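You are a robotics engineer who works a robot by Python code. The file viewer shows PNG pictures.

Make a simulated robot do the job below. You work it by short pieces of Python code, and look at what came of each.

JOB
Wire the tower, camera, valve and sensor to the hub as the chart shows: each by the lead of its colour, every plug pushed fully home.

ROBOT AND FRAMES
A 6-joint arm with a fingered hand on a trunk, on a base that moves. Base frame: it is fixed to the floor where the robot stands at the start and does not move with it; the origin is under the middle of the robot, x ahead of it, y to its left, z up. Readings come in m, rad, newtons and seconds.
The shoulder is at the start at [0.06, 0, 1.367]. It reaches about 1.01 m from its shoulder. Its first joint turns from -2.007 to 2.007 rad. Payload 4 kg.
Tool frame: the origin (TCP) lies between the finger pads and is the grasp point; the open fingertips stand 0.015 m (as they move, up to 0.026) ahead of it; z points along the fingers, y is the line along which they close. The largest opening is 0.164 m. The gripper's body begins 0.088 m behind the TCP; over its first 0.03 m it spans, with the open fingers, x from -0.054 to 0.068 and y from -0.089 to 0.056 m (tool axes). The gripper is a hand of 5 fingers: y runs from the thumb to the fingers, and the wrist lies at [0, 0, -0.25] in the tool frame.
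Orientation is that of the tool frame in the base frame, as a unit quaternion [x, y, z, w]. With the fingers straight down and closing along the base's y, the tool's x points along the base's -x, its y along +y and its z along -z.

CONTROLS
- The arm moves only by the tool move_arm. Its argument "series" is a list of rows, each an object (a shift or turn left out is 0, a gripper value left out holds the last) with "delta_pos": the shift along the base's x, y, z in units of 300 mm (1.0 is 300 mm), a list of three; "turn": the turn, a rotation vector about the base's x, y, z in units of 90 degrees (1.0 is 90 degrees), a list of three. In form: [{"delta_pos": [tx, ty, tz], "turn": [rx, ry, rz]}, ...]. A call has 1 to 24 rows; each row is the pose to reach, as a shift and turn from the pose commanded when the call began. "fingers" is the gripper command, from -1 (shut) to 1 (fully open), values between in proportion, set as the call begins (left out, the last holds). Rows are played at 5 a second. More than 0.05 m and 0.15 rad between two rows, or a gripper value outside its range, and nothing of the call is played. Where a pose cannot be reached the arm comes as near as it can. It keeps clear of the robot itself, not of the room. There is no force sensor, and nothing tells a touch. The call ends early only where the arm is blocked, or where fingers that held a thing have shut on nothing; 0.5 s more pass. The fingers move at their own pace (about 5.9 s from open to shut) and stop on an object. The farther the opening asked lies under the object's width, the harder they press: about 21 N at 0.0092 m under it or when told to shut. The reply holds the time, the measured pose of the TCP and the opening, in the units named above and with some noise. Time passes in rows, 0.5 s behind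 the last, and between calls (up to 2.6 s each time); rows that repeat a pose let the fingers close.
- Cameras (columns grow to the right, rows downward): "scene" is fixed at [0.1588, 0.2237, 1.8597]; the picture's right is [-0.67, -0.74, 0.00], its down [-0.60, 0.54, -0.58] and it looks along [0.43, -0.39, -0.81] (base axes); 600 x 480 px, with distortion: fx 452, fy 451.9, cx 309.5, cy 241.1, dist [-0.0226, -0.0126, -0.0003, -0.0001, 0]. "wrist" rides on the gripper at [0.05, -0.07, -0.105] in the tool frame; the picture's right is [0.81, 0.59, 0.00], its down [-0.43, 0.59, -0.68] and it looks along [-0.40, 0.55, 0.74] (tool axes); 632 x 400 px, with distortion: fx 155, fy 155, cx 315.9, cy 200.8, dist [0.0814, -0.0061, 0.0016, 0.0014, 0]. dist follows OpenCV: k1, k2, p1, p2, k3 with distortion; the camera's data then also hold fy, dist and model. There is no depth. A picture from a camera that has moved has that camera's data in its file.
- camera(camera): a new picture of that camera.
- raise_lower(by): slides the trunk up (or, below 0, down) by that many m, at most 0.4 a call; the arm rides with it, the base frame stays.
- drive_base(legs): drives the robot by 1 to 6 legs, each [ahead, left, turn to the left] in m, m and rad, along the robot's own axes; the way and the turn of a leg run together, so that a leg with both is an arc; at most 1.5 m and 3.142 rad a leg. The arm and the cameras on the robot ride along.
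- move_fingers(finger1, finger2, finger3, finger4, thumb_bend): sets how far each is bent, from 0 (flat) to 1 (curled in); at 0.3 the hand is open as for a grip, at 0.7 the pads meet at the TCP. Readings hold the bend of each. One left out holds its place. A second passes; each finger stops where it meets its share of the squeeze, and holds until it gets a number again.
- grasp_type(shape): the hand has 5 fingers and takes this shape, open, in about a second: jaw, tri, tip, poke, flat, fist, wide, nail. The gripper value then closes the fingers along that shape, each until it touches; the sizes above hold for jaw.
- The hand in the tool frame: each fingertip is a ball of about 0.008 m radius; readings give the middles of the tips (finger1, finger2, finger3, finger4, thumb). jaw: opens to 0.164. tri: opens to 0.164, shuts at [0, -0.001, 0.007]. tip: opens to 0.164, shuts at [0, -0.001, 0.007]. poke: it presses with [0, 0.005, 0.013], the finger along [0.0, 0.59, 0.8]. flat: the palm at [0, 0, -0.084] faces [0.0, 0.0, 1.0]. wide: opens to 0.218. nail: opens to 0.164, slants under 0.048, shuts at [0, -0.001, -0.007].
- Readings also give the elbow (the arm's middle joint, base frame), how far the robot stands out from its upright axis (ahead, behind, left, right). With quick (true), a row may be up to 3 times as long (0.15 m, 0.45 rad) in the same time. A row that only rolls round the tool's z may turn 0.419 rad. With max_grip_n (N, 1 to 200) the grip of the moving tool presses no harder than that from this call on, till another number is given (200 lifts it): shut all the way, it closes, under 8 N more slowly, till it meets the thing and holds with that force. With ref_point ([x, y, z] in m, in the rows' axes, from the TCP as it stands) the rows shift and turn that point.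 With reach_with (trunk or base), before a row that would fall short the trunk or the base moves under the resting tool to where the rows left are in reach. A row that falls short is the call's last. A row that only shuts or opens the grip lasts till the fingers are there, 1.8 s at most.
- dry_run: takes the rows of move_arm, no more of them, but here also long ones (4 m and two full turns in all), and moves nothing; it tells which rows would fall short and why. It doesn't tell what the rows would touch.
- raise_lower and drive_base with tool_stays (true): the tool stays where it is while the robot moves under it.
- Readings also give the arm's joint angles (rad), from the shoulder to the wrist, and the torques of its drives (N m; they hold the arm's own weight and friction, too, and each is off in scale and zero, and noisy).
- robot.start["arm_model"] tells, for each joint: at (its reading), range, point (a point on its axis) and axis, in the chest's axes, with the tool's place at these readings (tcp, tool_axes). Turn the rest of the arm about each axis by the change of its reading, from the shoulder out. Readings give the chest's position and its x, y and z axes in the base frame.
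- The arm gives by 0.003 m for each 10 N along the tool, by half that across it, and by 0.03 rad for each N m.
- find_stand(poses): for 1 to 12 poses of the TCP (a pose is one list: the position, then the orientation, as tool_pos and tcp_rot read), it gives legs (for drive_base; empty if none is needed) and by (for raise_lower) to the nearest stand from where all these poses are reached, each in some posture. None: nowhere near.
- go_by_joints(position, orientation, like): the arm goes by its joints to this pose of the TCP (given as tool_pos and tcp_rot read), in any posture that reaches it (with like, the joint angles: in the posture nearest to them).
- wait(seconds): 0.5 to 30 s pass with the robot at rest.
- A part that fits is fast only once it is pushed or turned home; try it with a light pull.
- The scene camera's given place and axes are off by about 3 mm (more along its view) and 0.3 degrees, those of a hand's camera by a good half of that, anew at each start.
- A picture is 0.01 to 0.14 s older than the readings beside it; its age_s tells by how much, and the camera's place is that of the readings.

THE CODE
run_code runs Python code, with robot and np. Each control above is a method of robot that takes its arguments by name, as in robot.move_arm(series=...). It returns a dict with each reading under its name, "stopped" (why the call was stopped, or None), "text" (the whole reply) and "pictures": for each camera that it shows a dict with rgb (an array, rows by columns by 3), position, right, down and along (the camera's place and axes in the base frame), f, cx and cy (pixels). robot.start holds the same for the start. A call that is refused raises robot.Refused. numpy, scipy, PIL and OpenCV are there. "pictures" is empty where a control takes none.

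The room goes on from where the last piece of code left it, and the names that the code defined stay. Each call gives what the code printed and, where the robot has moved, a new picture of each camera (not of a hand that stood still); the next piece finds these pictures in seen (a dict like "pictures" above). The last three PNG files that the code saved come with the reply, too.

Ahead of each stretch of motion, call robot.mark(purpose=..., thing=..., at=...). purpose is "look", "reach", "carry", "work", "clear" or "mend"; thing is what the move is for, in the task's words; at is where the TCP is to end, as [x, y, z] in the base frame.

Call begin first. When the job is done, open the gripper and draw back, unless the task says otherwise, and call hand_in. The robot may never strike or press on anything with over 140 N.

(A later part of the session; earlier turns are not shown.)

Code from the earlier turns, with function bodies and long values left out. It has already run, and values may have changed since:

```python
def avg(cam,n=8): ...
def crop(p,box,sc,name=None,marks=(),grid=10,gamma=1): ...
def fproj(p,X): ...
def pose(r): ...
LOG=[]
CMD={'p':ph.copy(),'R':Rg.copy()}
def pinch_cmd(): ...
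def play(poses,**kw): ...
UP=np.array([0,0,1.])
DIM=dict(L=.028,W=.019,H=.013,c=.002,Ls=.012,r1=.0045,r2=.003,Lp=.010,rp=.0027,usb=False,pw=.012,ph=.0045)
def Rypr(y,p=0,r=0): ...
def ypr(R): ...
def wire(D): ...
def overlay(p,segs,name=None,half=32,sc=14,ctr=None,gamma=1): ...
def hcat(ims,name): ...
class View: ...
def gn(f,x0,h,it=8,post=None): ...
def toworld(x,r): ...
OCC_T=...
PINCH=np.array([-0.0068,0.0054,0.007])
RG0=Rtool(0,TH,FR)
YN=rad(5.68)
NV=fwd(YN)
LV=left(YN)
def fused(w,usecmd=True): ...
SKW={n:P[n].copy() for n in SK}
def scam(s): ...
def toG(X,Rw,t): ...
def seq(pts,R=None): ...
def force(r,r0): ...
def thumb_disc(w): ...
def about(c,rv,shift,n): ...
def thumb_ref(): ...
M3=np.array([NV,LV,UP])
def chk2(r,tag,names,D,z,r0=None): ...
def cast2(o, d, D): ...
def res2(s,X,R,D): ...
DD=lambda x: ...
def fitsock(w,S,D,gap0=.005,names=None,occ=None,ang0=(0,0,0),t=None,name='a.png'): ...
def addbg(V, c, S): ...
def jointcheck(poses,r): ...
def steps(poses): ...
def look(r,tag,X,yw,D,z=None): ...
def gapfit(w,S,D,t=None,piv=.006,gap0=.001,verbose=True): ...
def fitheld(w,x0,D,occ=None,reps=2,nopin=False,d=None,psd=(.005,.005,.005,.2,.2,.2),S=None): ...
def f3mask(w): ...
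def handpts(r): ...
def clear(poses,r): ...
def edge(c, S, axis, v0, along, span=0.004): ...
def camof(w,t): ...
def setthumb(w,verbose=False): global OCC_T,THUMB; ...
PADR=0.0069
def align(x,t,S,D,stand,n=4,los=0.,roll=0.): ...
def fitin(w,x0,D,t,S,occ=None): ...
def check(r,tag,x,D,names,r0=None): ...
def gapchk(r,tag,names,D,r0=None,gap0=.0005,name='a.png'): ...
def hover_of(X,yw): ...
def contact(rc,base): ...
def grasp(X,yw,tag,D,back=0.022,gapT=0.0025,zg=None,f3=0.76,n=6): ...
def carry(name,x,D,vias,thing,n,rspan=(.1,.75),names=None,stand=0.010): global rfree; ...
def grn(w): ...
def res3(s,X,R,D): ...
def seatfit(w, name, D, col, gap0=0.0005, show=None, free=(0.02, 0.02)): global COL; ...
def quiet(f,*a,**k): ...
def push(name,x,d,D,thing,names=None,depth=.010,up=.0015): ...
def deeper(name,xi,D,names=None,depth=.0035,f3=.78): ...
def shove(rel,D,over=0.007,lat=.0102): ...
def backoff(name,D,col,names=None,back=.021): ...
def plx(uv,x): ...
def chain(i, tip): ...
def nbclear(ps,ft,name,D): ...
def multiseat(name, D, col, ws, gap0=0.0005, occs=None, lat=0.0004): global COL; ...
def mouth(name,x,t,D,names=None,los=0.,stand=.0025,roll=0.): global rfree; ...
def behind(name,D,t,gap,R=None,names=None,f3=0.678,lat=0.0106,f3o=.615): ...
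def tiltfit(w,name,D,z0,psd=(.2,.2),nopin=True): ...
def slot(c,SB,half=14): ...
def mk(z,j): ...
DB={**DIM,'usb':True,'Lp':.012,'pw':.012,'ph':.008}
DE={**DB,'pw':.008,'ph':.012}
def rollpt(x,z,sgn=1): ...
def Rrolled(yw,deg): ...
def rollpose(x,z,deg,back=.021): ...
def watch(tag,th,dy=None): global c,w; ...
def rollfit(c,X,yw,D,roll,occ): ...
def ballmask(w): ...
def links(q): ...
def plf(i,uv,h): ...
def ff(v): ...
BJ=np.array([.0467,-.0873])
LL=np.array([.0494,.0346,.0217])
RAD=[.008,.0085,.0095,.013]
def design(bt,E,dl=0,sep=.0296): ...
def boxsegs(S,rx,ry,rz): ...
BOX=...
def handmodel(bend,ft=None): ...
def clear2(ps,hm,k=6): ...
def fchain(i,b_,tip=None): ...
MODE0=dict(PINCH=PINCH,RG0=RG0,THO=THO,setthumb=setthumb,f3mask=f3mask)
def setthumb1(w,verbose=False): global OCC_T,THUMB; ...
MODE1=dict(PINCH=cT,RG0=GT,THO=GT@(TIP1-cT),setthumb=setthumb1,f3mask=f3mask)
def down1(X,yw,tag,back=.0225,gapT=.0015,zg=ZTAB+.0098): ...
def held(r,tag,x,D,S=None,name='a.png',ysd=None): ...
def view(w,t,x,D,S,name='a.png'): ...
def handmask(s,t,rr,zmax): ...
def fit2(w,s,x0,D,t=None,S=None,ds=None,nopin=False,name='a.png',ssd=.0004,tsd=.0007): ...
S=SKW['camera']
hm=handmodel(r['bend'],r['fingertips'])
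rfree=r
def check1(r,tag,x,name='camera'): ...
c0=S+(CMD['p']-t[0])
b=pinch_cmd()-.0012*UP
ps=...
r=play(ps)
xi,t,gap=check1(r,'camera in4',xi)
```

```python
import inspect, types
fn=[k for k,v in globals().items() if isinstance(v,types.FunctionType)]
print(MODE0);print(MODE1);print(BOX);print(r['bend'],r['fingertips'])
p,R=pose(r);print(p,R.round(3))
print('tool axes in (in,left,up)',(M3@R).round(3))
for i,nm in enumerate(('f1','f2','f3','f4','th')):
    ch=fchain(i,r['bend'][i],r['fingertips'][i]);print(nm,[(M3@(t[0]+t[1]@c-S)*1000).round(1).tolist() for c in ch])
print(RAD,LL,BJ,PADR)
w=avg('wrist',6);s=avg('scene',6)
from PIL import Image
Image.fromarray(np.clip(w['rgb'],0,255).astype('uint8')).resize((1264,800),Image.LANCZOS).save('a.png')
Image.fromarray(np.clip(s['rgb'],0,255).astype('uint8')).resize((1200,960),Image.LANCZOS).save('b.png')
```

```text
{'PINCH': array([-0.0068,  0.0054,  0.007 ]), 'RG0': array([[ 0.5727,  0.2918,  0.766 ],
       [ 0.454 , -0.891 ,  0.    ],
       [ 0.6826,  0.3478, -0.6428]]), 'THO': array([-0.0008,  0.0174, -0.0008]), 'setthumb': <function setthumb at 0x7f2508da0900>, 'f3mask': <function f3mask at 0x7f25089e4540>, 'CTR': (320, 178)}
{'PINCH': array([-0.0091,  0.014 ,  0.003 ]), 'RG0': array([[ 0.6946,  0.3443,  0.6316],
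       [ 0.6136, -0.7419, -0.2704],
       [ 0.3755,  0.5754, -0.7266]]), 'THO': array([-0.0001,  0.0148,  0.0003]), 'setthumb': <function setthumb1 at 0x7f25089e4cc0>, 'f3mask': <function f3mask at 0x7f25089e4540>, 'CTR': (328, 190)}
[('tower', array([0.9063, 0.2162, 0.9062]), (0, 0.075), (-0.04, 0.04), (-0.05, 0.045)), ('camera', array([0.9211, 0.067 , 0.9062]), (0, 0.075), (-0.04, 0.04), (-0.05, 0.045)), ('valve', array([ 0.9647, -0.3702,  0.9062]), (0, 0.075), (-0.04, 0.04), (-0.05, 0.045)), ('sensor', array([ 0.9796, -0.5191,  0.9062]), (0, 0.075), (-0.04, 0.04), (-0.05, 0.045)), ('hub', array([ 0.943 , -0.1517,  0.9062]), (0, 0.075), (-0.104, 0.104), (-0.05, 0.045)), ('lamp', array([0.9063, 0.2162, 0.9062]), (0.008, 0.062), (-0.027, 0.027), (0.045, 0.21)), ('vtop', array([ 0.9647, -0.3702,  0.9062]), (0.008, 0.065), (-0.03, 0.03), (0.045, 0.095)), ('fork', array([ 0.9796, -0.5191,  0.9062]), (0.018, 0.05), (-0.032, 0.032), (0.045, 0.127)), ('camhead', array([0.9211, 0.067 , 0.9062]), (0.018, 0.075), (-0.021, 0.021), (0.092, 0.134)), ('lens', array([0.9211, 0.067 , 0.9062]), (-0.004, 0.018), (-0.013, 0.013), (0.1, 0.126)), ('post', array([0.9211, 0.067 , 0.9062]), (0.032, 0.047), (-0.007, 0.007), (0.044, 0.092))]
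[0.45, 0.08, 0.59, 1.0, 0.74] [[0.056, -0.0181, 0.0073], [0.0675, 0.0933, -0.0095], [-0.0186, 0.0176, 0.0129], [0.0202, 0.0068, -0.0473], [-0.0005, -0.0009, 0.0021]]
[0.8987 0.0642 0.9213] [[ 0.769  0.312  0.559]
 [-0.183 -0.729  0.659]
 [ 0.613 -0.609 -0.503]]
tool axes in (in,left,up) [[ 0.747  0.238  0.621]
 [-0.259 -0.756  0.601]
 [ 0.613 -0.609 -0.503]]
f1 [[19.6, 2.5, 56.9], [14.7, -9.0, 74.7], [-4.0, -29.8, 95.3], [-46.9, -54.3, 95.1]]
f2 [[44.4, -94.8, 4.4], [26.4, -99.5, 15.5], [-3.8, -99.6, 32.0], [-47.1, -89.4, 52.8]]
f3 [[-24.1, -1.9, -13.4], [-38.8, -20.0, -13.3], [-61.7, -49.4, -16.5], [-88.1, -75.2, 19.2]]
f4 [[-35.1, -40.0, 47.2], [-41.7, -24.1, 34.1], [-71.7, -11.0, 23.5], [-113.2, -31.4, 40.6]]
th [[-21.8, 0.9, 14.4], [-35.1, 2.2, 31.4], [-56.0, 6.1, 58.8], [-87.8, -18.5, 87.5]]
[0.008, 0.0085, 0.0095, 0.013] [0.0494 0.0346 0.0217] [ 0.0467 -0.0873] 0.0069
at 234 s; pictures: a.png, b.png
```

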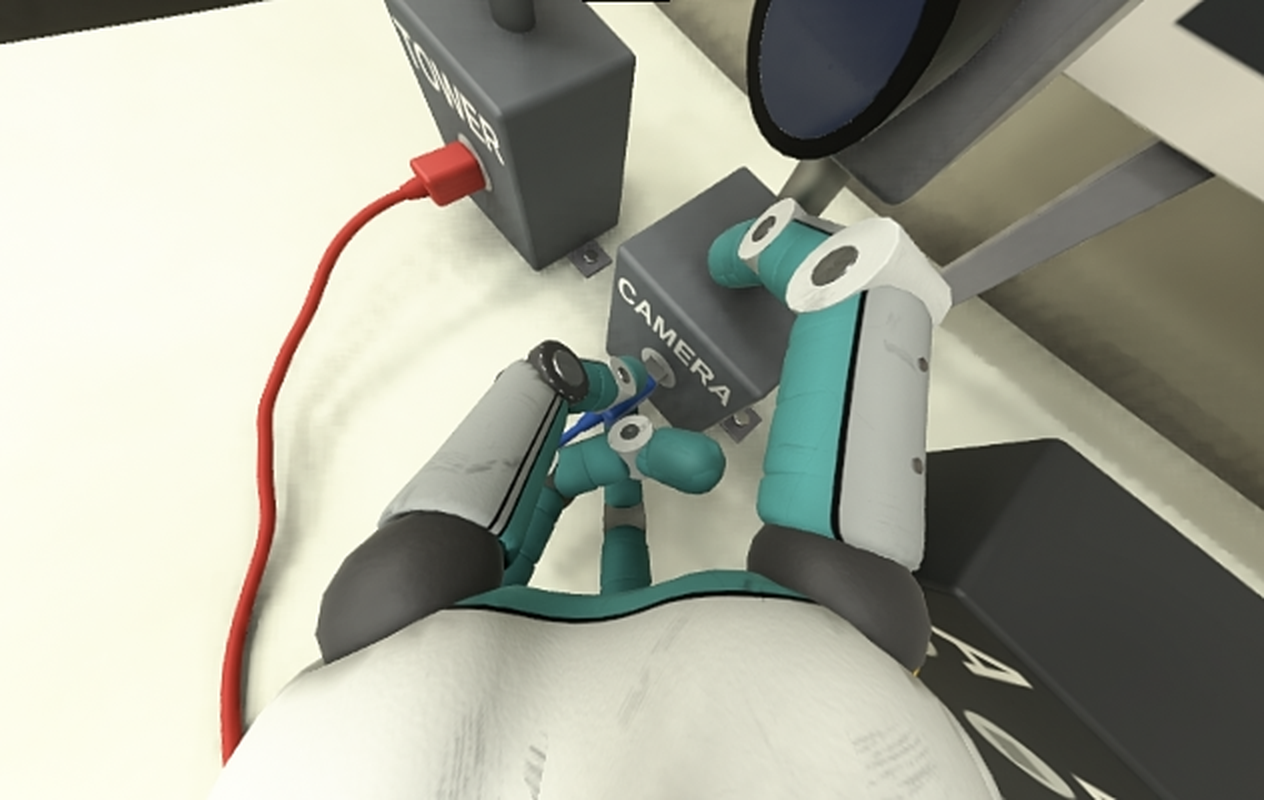

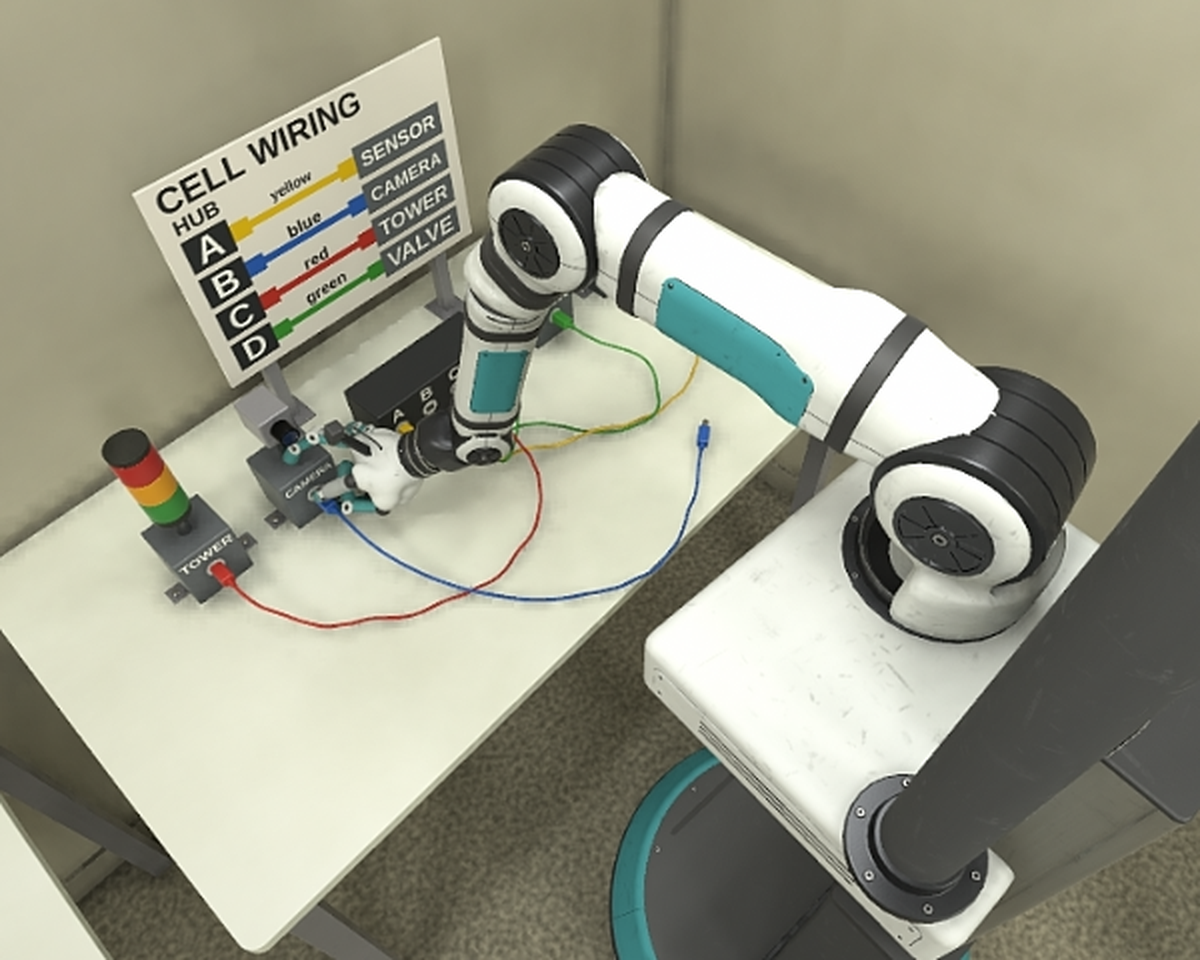

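```python
print(fn)
w=avg('wrist',12);s=avg('scene',12)
u=fproj(scam(s),S-.02*NV).round()
hcat([crop(w,(278,150,358,230),9,gamma=.7),crop(s,(u[0]-24,u[1]-24,u[0]+24,u[1]+24),15,gamma=.7)],'a.png')
print([(i,l['tag']) for i,l in enumerate(LOG)][-70:])
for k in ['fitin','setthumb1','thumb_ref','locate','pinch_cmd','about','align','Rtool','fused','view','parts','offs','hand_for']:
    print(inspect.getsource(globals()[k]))
print(DIM,DB,DE)
```

```text
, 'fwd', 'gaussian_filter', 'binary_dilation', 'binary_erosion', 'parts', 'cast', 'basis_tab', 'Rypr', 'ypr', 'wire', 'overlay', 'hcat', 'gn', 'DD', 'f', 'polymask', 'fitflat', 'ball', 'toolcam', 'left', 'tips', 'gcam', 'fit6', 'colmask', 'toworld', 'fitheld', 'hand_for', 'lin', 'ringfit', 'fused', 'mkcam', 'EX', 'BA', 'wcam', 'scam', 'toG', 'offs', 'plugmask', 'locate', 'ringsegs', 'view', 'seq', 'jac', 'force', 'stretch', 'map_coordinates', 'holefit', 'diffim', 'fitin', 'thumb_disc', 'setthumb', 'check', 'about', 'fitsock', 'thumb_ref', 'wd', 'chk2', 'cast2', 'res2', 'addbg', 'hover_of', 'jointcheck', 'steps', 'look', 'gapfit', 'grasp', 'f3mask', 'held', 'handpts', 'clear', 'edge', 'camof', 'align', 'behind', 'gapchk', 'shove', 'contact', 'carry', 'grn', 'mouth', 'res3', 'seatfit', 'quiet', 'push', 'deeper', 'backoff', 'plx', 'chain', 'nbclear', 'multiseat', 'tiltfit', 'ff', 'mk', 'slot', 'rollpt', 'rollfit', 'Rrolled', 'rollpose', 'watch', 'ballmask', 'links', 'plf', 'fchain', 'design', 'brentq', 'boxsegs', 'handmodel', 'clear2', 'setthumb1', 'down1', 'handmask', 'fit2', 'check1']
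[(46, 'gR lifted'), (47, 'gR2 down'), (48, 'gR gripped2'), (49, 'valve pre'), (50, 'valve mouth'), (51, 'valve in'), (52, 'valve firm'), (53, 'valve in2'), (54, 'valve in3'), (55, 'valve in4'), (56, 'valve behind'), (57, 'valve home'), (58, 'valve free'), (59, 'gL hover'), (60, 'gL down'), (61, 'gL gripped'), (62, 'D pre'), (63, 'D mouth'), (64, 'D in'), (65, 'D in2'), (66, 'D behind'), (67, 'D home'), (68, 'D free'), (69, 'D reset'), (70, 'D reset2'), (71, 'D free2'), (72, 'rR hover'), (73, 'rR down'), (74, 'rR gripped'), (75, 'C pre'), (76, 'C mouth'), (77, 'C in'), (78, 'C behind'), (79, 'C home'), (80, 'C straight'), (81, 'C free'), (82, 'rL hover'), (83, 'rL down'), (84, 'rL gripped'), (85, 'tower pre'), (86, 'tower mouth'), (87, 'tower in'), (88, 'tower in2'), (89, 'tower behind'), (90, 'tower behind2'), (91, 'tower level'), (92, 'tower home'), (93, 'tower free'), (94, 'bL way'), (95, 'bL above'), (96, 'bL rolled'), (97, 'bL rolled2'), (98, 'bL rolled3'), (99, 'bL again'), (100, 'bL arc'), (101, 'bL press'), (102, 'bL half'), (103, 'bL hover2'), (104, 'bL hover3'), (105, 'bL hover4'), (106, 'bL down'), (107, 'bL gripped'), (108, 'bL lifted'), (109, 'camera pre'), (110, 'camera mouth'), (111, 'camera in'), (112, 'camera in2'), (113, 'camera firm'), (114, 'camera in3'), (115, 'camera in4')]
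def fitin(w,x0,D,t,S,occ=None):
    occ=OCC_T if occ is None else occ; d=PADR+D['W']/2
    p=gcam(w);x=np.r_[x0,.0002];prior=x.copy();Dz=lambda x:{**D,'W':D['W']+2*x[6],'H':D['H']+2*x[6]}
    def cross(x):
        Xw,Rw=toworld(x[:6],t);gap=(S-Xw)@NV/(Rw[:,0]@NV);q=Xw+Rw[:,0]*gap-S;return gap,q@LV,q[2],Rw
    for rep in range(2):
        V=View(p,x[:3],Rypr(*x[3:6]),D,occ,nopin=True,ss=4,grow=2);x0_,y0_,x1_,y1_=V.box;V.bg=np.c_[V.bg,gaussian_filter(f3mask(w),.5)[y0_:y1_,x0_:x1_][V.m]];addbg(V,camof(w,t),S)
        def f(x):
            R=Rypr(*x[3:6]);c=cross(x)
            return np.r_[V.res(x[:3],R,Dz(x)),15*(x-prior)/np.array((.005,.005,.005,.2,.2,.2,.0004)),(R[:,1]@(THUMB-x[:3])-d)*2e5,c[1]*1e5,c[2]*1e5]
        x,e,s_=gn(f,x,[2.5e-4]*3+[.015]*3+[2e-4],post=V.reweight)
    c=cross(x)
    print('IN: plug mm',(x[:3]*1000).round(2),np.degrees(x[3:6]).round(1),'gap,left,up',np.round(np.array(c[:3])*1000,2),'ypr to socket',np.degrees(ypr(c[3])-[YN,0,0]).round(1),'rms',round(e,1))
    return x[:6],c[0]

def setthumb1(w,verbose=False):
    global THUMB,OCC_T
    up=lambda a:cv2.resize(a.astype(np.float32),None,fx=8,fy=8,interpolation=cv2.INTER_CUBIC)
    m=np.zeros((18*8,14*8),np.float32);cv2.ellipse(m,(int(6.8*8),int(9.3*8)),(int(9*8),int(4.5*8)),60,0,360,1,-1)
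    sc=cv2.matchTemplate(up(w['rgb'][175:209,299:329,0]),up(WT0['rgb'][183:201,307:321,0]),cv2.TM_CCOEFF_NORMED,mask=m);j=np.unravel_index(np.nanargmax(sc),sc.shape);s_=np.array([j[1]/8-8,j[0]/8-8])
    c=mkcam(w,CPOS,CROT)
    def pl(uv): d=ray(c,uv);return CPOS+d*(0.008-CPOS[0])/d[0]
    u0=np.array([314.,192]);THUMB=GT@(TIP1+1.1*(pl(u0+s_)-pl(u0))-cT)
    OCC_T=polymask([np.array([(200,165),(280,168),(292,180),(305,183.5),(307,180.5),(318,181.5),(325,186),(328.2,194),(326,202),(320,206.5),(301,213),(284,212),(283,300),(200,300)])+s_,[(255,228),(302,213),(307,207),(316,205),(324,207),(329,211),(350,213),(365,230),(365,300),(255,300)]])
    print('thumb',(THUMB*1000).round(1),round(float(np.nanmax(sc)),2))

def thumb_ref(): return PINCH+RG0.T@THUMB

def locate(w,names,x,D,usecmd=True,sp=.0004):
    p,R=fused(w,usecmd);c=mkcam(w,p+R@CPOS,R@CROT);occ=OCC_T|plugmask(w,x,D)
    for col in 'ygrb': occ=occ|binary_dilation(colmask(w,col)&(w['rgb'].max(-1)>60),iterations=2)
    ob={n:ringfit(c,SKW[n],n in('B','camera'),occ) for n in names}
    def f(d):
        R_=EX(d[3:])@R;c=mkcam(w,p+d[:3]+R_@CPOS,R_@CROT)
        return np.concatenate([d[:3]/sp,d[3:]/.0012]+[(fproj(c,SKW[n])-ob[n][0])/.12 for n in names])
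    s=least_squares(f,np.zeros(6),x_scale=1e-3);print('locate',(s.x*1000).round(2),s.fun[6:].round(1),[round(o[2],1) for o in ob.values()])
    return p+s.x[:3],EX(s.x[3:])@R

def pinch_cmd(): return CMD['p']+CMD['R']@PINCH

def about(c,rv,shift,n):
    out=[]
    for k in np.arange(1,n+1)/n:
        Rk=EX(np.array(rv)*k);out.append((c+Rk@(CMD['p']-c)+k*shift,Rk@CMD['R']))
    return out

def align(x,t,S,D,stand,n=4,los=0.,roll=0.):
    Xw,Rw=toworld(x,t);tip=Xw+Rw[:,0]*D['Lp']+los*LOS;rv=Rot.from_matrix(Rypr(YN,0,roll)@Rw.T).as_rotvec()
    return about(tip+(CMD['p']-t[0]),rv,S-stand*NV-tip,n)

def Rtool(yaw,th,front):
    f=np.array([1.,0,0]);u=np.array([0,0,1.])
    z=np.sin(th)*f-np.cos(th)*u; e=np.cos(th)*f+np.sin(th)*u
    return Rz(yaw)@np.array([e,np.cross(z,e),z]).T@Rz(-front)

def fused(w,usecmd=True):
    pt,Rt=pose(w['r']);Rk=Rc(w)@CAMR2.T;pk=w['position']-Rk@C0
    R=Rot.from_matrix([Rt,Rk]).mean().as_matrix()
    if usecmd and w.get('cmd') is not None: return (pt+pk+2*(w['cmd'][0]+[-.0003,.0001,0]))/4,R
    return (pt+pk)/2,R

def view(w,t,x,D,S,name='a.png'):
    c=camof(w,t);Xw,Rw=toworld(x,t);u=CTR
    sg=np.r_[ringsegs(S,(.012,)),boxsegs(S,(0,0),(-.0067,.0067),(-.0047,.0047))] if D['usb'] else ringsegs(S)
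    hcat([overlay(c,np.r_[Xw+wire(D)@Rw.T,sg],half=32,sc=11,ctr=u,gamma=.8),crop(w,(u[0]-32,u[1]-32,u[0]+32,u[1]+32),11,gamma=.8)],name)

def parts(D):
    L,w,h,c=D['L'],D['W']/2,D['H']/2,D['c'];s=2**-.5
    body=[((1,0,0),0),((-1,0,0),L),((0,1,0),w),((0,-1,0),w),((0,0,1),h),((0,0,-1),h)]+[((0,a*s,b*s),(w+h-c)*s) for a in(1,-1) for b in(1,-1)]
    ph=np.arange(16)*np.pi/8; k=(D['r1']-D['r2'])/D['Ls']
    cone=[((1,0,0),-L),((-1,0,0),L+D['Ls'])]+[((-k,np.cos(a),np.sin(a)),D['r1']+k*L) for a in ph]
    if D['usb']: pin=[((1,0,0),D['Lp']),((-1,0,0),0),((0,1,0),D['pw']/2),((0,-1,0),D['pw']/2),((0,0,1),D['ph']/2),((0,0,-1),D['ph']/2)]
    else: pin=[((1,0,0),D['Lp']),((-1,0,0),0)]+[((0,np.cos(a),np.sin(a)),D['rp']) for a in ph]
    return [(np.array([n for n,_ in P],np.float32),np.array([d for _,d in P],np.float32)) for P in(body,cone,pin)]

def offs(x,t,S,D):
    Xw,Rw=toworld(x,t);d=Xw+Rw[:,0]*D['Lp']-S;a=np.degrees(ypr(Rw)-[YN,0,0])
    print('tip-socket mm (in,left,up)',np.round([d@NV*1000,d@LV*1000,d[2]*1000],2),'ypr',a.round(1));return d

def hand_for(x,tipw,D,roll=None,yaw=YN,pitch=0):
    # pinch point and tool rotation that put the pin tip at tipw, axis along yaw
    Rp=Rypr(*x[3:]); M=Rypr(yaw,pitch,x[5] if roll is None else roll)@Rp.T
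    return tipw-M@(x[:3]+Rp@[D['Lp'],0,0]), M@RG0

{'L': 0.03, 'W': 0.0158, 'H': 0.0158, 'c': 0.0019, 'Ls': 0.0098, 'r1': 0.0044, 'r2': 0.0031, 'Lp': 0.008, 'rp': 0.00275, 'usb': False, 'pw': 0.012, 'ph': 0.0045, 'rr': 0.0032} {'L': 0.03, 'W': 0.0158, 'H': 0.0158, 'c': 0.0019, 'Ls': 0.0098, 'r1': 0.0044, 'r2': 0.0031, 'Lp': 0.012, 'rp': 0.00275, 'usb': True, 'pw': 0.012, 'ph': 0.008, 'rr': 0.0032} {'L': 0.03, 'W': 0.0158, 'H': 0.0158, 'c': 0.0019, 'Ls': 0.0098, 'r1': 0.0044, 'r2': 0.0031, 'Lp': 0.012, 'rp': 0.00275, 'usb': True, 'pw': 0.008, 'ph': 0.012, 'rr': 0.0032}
at 234 s; pictures: a.png
```

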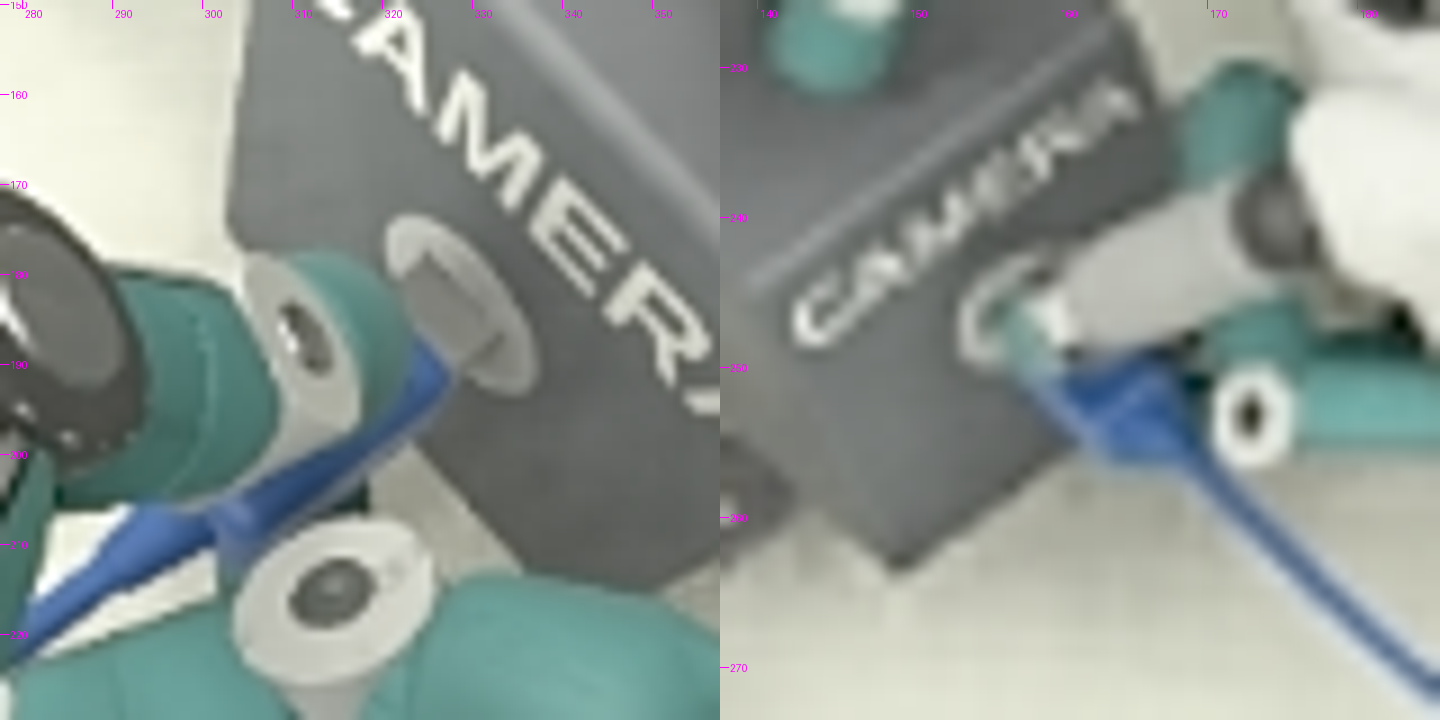

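```python
for i in range(109,116):
    l=LOG[i]
    if 'x' in l and l.get('t') is not None:
        Xw,Rw=toworld(l['x'],l['t']);print(i,l['tag'],'face',(M3@(Xw-S)*1000).round(1),'ypr',np.degrees(ypr(Rw)-[YN,0,0]).round(1),'x',(l['x'][:3]*1000).round(1),'cmd',(M3@(l['cmd'][0]+l['cmd'][1]@PINCH-S)*1000).round(1),l['r']['bend'],'f3',(M3@(l['t'][0]+l['t'][1]@l['r']['fingertips'][2]-S)*1000).round(1),'th',(M3@(l['t'][0]+l['t'][1]@l['r']['fingertips'][4]-S)*1000).round(1))
        force(l['r'],rfree)
for i in range(103,109):
    l=LOG[i];print(i,l['tag'],l['r']['bend'],(RG0@(np.array(l['r']['fingertips'])-PINCH).T).T[[2,4]].round(4)*1000)
ims=[]
for i in (109,110,111,112,114,115):
    ims.append(crop(LOG[i],(306,160,346,210),6,gamma=.7))
hcat(ims,'a.png')
# B slot views
ims=[]
for i,l in enumerate(LOG):
    if l['tag'] in('C pre','C behind','A free','A behind','C free','D free'):
        c=camof(l,l.get('t') or fused(l,False));u=fproj(c,SKW['B']).round();print(i,l['tag'],u);ims.append(crop(l,(u[0]-14,u[1]-14,u[0]+14,u[1]+14),10,gamma=.6))
hcat(ims,'b.png')
```

```text
111 camera in face [-9.6  0.  -0.2] ypr [-0.1  1.1 95.5] x [22.8  3.8 -8. ] cmd [-31.1  -7.2   0.1] [0.45, 0.08, 0.59, 1.0, 0.75] f3 [-32.1  -1.8 -13.7] th [-30.2  -0.6  14.9]
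force by hand N (in,left,up) [ 2.1 -0.3  0.2] res [ 1.3  1.  -1.8 -1.2 -0.  -1.6]
112 camera in2 face [-8.6 -0.1 -0.2] ypr [ 1.1  0.9 94. ] x [18.3  2.9 -7.1] cmd [-25.6  -7.2   1. ] [0.45, 0.08, 0.59, 1.0, 0.75] f3 [-26.7  -1.5 -13.1] th [-24.4  -0.6  15.2]
force by hand N (in,left,up) [ 2.3  0.4 -1.1] res [ 0.5  1.8 -0.5 -0.  -0.4 -0.8]
113 camera firm face [-8.9 -0.3 -0.1] ypr [ 1.5  1.3 93.2] x [17.6  3.1 -7.6] cmd [-25.6  -7.2   1. ] [0.45, 0.08, 0.59, 1.0, 0.75] f3 [-26.4  -2.2 -13.2] th [-24.7  -0.2  15.4]
force by hand N (in,left,up) [1.7 0.2 0.3] res [ 0.6  1.  -0.7 -0.4 -0.2 -1.3]
114 camera in3 face [-8.7 -0.2  0.4] ypr [ 0.9 -2.5 90.6] x [16.5  2.5 -8.1] cmd [-22.7  -6.7   1.7] [0.45, 0.08, 0.59, 1.0, 0.75] f3 [-25.7  -1.9 -11.3] th [-23.4   0.8  16.5]
force by hand N (in,left,up) [ 6.6  1.5 -1.9] res [ 0.4  3.3  0.4  0.8 -1.1 -0.8]
115 camera in4 face [-8.   0.  -0.4] ypr [ 0.   2.  90.9] x [15.5  3.7 -7.9] cmd [-21.9  -7.3   0.5] [0.45, 0.08, 0.59, 1.0, 0.74] f3 [-24.1  -1.9 -13.4] th [-21.8   0.9  14.4]
force by hand N (in,left,up) [4.3 0.  0.4] res [ 0.7  2.3 -0.2 -0.1 -0.7 -2.6]
103 bL hover2 [0.45, 0.08, 0.54, 1.0, 0.75] [[ -1.8 -23.6   1.9]
 [  0.8  15.7  -2.9]]
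104 bL hover3 [0.45, 0.08, 0.54, 1.0, 0.76] [[ -1.8 -23.6   1.9]
 [ -0.5  14.8   0.7]]
105 bL hover4 [0.45, 0.08, 0.54, 1.0, 0.76] [[ -1.8 -23.6   1.9]
 [ -0.5  14.8   0.7]]
106 bL down [0.45, 0.08, 0.54, 1.0, 0.76] [[ -1.8 -23.6   1.9]
 [ -0.5  14.8   0.7]]
107 bL gripped [0.45, 0.08, 0.58, 1.0, 0.76] [[  3.1 -15.1  -2.7]
 [  0.2  15.3  -0. ]]
108 bL lifted [0.45, 0.08, 0.59, 1.0, 0.75] [[  1.9 -12.5  -6.8]
 [  0.8  16.6  -4.9]]
24 A behind [340. 196.]
31 A free [337. 198.]
68 D free [315.  -8.]
75 C pre [326. 113.]
78 C behind [331. 106.]
81 C free [332. 110.]
at 234 s; pictures: a.png, b.png
```

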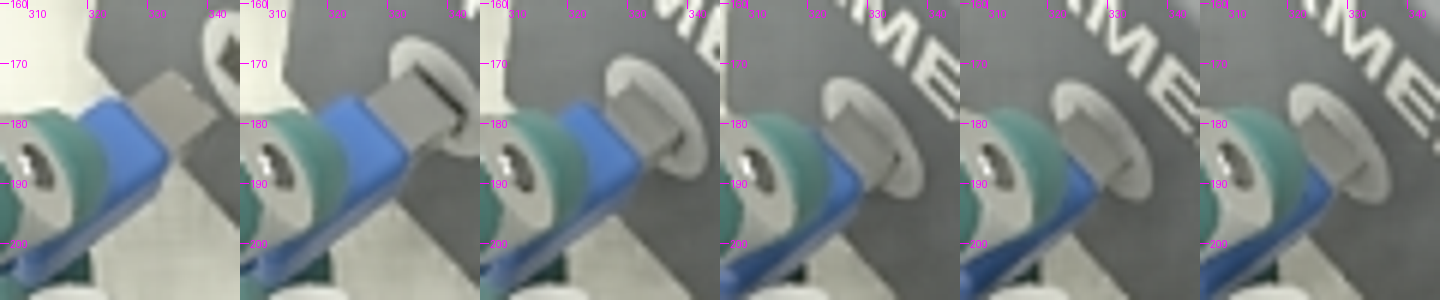

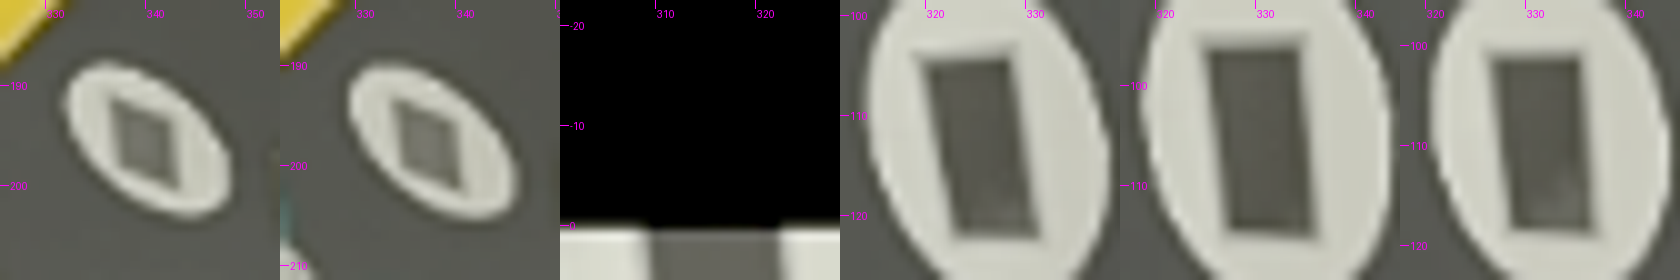

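```python
COL='b';S=SKW['camera'];b=pinch_cmd()
ps=seq([b+k*(.0055*LV+.0012*NV+.0003*UP) for k in(.3,.7,1)])
clear2([(ps[-1][0]+t[0]-CMD['p'],t[1])],handmodel(r['bend'],r['fingertips']))
robot.mark(purpose='work',thing='blue plug into the camera',at=ps[-1][0].tolist())
r=play(ps);xi,t,gap=check1(r,'camera eased',xi)
print('f3',(M3@(t[0]+t[1]@r['fingertips'][2]-S)*1000).round(1),'th',(M3@(t[0]+t[1]@r['fingertips'][4]-S)*1000).round(1))
```

```text
clear [('f1.2', 'lens', 2.6), ('f1.1', 'lens', 3.0), ('f1.0', 'post', 3.3), ('f1.0', 'camera', 4.2), ('f1.1', 'camhead', 4.3), ('f1.1', 'post', 7.6)]
t 234.9 stopped None err mm [-1.5 -3.  -1.4] rot err [-0.0031 -0.0015 -0.0031] tq [-1.12, -27.49, -0.12, -8.33, 0.68, -1.71, -0.09]
f3 [  0.9 -11.2  -8.7] thumb [ 1.4 15.7 -3.9] f4 [-13.9  36.9  43.4] [0.45, 0.08, 0.59, 1.0, 0.75] None
force by hand N (in,left,up) [ 6.2  3.3 -1.7] res [ 0.3  0.4 -0.3 -0.2 -0.1 -0.3]
camera eased 116
thumb [ 1.2 15.3 -3.2] 0.69
locate [-0.4   1.21  0.06  0.07  0.02  0.1 ] [-0.3 -0.3] [np.float64(10.3)]
plug mm [14.89  2.44 -5.95] ypr deg [6.9 3.6 8.6] tip [26.78  3.89 -5.2 ] bloom -0.28 rms 5.9
tip-socket mm (in,left,up) [ 4.4   1.18 -1.34] ypr [-5.3  1.8 84.5]
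IN: plug mm [14.69  2.98 -4.55] [10.8  7.4 17.8] gap,left,up [ 7.86 -0.03  0.05] ypr to socket [-8.1  6.4 94.2] rms 5.5
pinch rel [-22.8  -3.2  -1.1] cmd [-20.7  -1.8   0.8]
clear [('f1.0', 'post', 3.2), ('f1.0', 'camera', 3.2), ('f1.2', 'lens', 3.9), ('f1.1', 'lens', 4.2), ('f1.1', 'camhead', 5.0), ('f1.1', 'post', 7.6)]
f3 [-22.9   2.6 -14.1] th [-19.5   4.3  12.9]
at 235 s; pictures: scene, wrist, a.png
```

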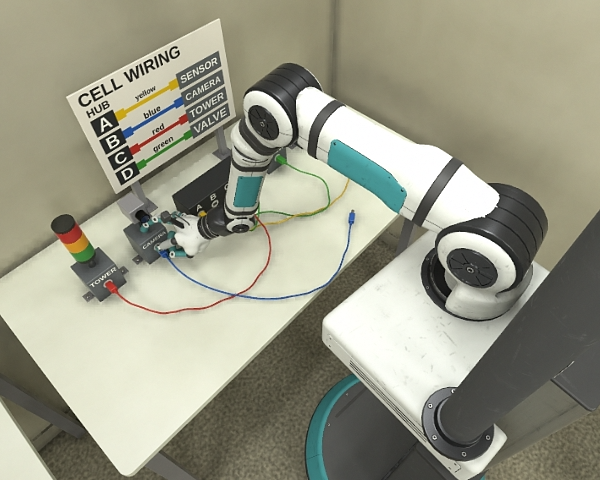

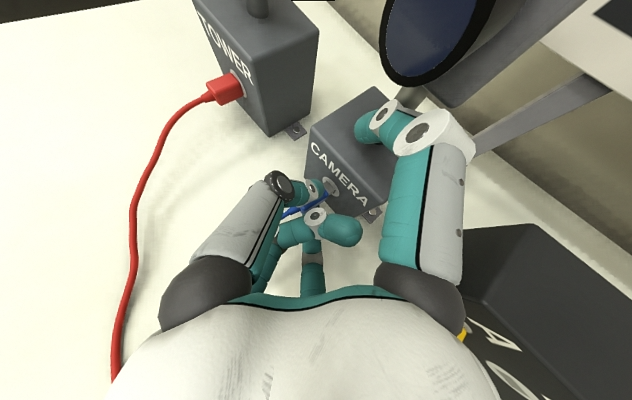

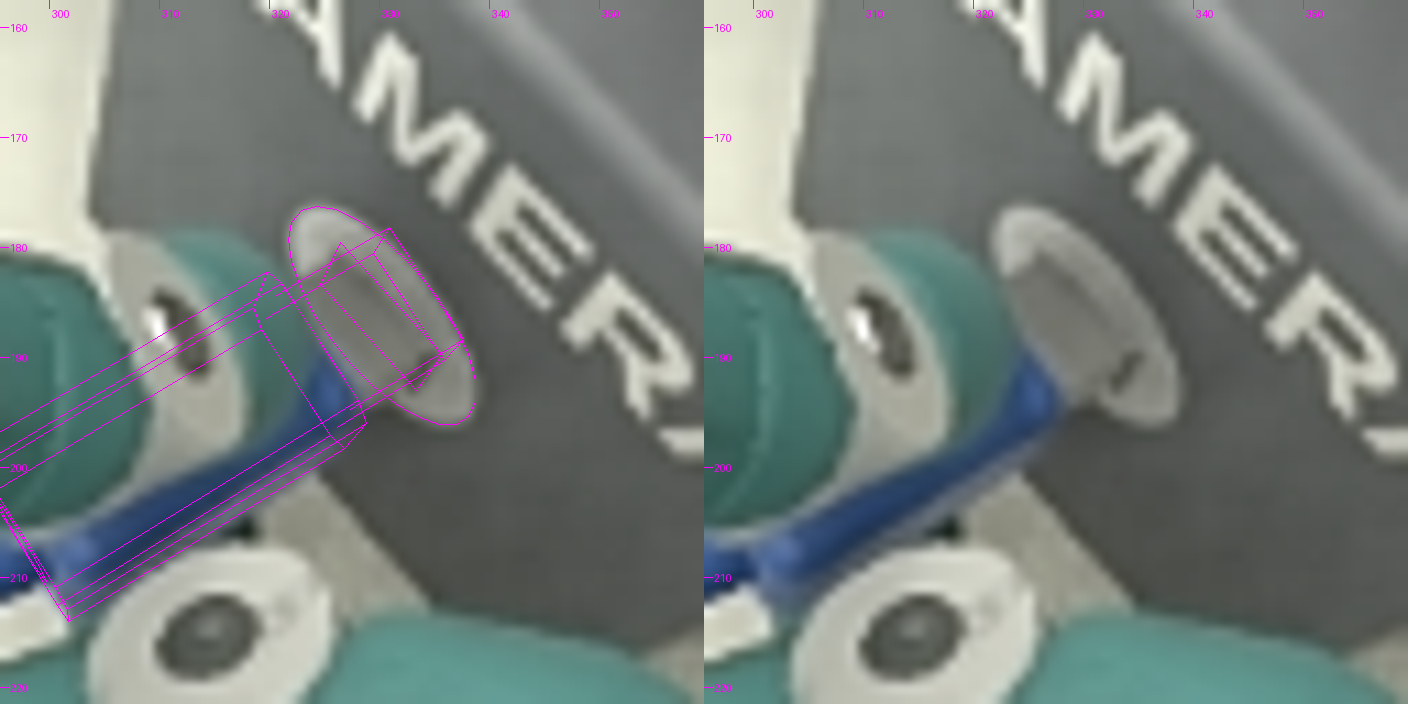

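```python
r=robot.move_fingers(finger3=.570)
xi,t,gap=check1(r,'camera loose',toG(S-gap*NV,Rypr(YN,0,np.pi/2),fused({**seen['wrist'],**r['pictures'].get('wrist',{}),'r':r},False)) if False else xi+[0,-.002,.003,-.1,-.05,0])
print('f3',(M3@(t[0]+t[1]@r['fingertips'][2]-S)*1000).round(1),'th',(M3@(t[0]+t[1]@r['fingertips'][4]-S)*1000).round(1))
```

```text
f3 [  1.1 -25.9  -0.5] thumb [ 1.  17.5 -5.1] f4 [-13.9  36.9  43.4] [0.45, 0.08, 0.53, 1.0, 0.73] None
force by hand N (in,left,up) [-0.1 -0.4 -0.6] res [-0.1  1.1  0.4  0.3 -0.4 -1.7]
camera loose 117
thumb [ 0.8 16.1 -3.7] 0.79
locate [ 0.53 -0.83  0.07 -0.05 -0.04 -0.06] [0.3 0.1] [np.float64(9.3)]
plug mm [12.55  1.75 -3.89] ypr deg [ 5.1  0.2 16.3] tip [24.5   2.83 -3.84] bloom -0.02 rms 4.9
tip-socket mm (in,left,up) [ 3.54  0.75 -0.65] ypr [-2.3 -0.6 92.1]
IN: plug mm [12.43  1.96 -3.18] [ 6.2  1.7 14.1] gap,left,up [ 8.59  0.07 -0.01] ypr to socket [-3.6  0.8 90. ] rms 5.0
pinch rel [-21.2  -2.2  -0. ] cmd [-20.7  -1.8   0.8]
clear [('f1.0', 'post', 1.8), ('f1.2', 'lens', 2.7), ('f1.1', 'lens', 2.8), ('f1.1', 'camhead', 3.3), ('f1.0', 'camera', 4.4), ('f1.1', 'post', 6.2)]
f3 [-23.   -7.9 -25.2] th [-18.2   6.9  15.5]
at 236 s; pictures: scene, wrist, a.png
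```

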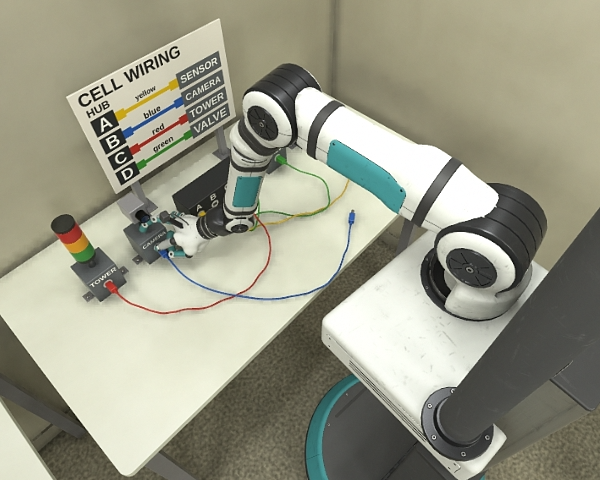

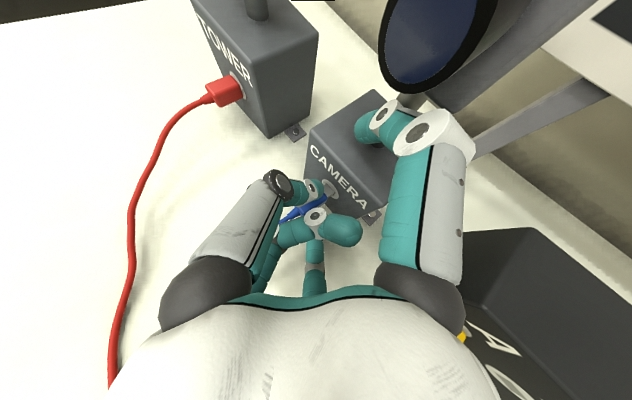

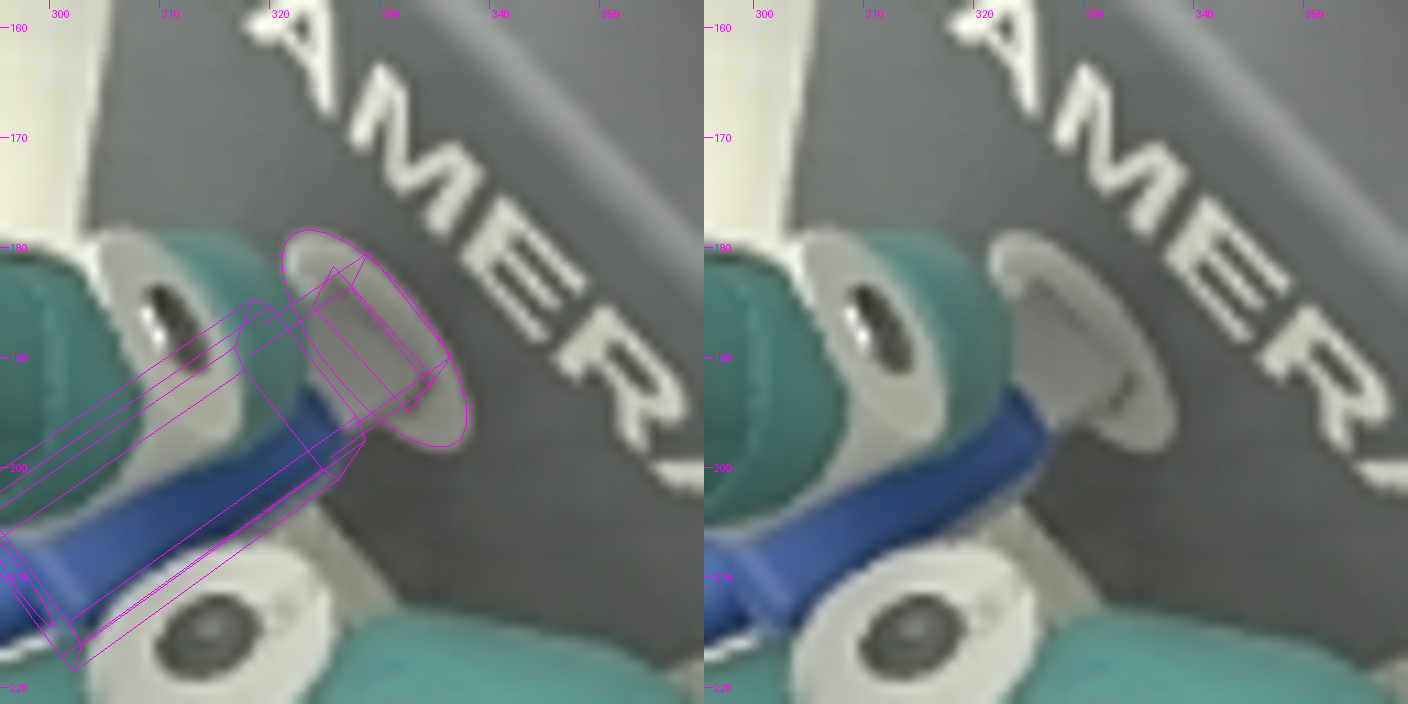

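```python
def hang(w,name,z0,D=DB,out='a.png',nopin=False,piv=.002):
    S=SKW[name];t=w['t'];c=camof(w,t);s=scam(avg('scene',10))
    def world(z): Rw=Rypr(YN+z[1],z[4],z[2]);return S+piv*NV+z[5]*LV+z[6]*UP-Rw[:,0]*(z[0]+piv),Rw
    z=np.r_[z0[:5],0,0,0,0].astype(float);Dz=lambda z:{**D,'W':D['W']+2*z[3],'H':D['H']+2*z[3]}
    for rep in range(4):
        Xw,Rw=world(z);V=View(c,Xw,Rw,D,OCC_T,nopin=True,ss=4,grow=2);addbg(V,c,S)
        hm=handmask(s,t,w['r'],(Xw-.015*Rw[:,0]-s['position'])@s['along']+.012);V2=View(s,Xw,Rw,D,hm,nopin=True,ss=6,grow=2);addbg(V2,s,S)
        def f(z):
            Xw,Rw=world(z);return np.r_[V.res(Xw,Rw,Dz(z)),1.5*V2.res(Xw+z[7]*s['right']+z[8]*s['down'],Rw,D),z[2]*300,z[3]*15/.0002,z[5:7]*40/.0003,z[7:]*40/.0005]
        z,e,sd=gn(f,z,[2.5e-4,.01,.02,2e-4,.01]+[2e-4]*4,it=10,post=lambda:(V.reweight(),V2.reweight()))
    Xw,Rw=world(z);print('gap',round(z[0]*1000,2),'yaw,roll,pitch',np.degrees(z[[1,2,4]]).round(1),'rest',(z[[3,5,6,7,8]]*1000).round(2),'rms',round(e,2),'rear',(M3@(Xw-Rw[:,0]*D['L']-S)*1000).round(1))
    u=fproj(s,Xw-.012*Rw[:,0]).round();v=fproj(c,Xw-.015*Rw[:,0]).round()
    hcat([overlay(c,Xw+wire(D)@Rw.T,half=32,sc=9,ctr=v,gamma=.8),overlay(s,Xw+wire(D)@Rw.T,half=16,sc=16,ctr=u,gamma=.8),crop(s,(u[0]-16,u[1]-16,u[0]+16,u[1]+16),16,gamma=.8)],out);return z,Xw,Rw
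z,Xw,Rw=hang(LOG[-1],'camera',[.008,-.06,0,0,.1])
print(r['text'][:1500])
```

```text
gap 8.6 yaw,roll,pitch [-3.5  0.8  0.7] rest [-0.15  0.03 -0.    0.01  0.05] rms 5.37 rear [-38.5   2.5  -0.5]
time: 236.2
tool_pos: [0.9015, 0.0705, 0.9229]
tcp_rot: [0.865, 0.038, 0.339, -0.367]
gripper_width: 0.0446
shape: fingers
bend: [0.45, 0.08, 0.53, 1.0, 0.73]
fingertips: [[0.056, -0.0181, 0.0073], [0.0675, 0.0933, -0.0095], [-0.0244, 0.0333, 0.0111], [0.0202, 0.0068, -0.0473], [0.0004, -0.0016, 0.0026]]
joint angles: [-0.202, 1.302, 0.0, 1.532, -0.82, -0.82, 2.608]
joint torques: [0.22, -25.52, 0.1, -5.42, 0.24, -1.02, 0.04]
elbow: [0.6034, -0.1287, 1.4235]
trunk travel left (down, up): [-0.895, 0.095]
robot x, y, heading: [0.2012, -0.2007, -0.001]
stands out: [0.79, 0.346, 0.314, 0.314]
chest position: [0.2034, -0.1971, 1.3656]
chest axes: [[1.0, -0.0001, -0.0021], [0.0001, 1.0, -0.0014], [0.0021, 0.0014, 1.0]]
at 236 s; pictures: a.png
```

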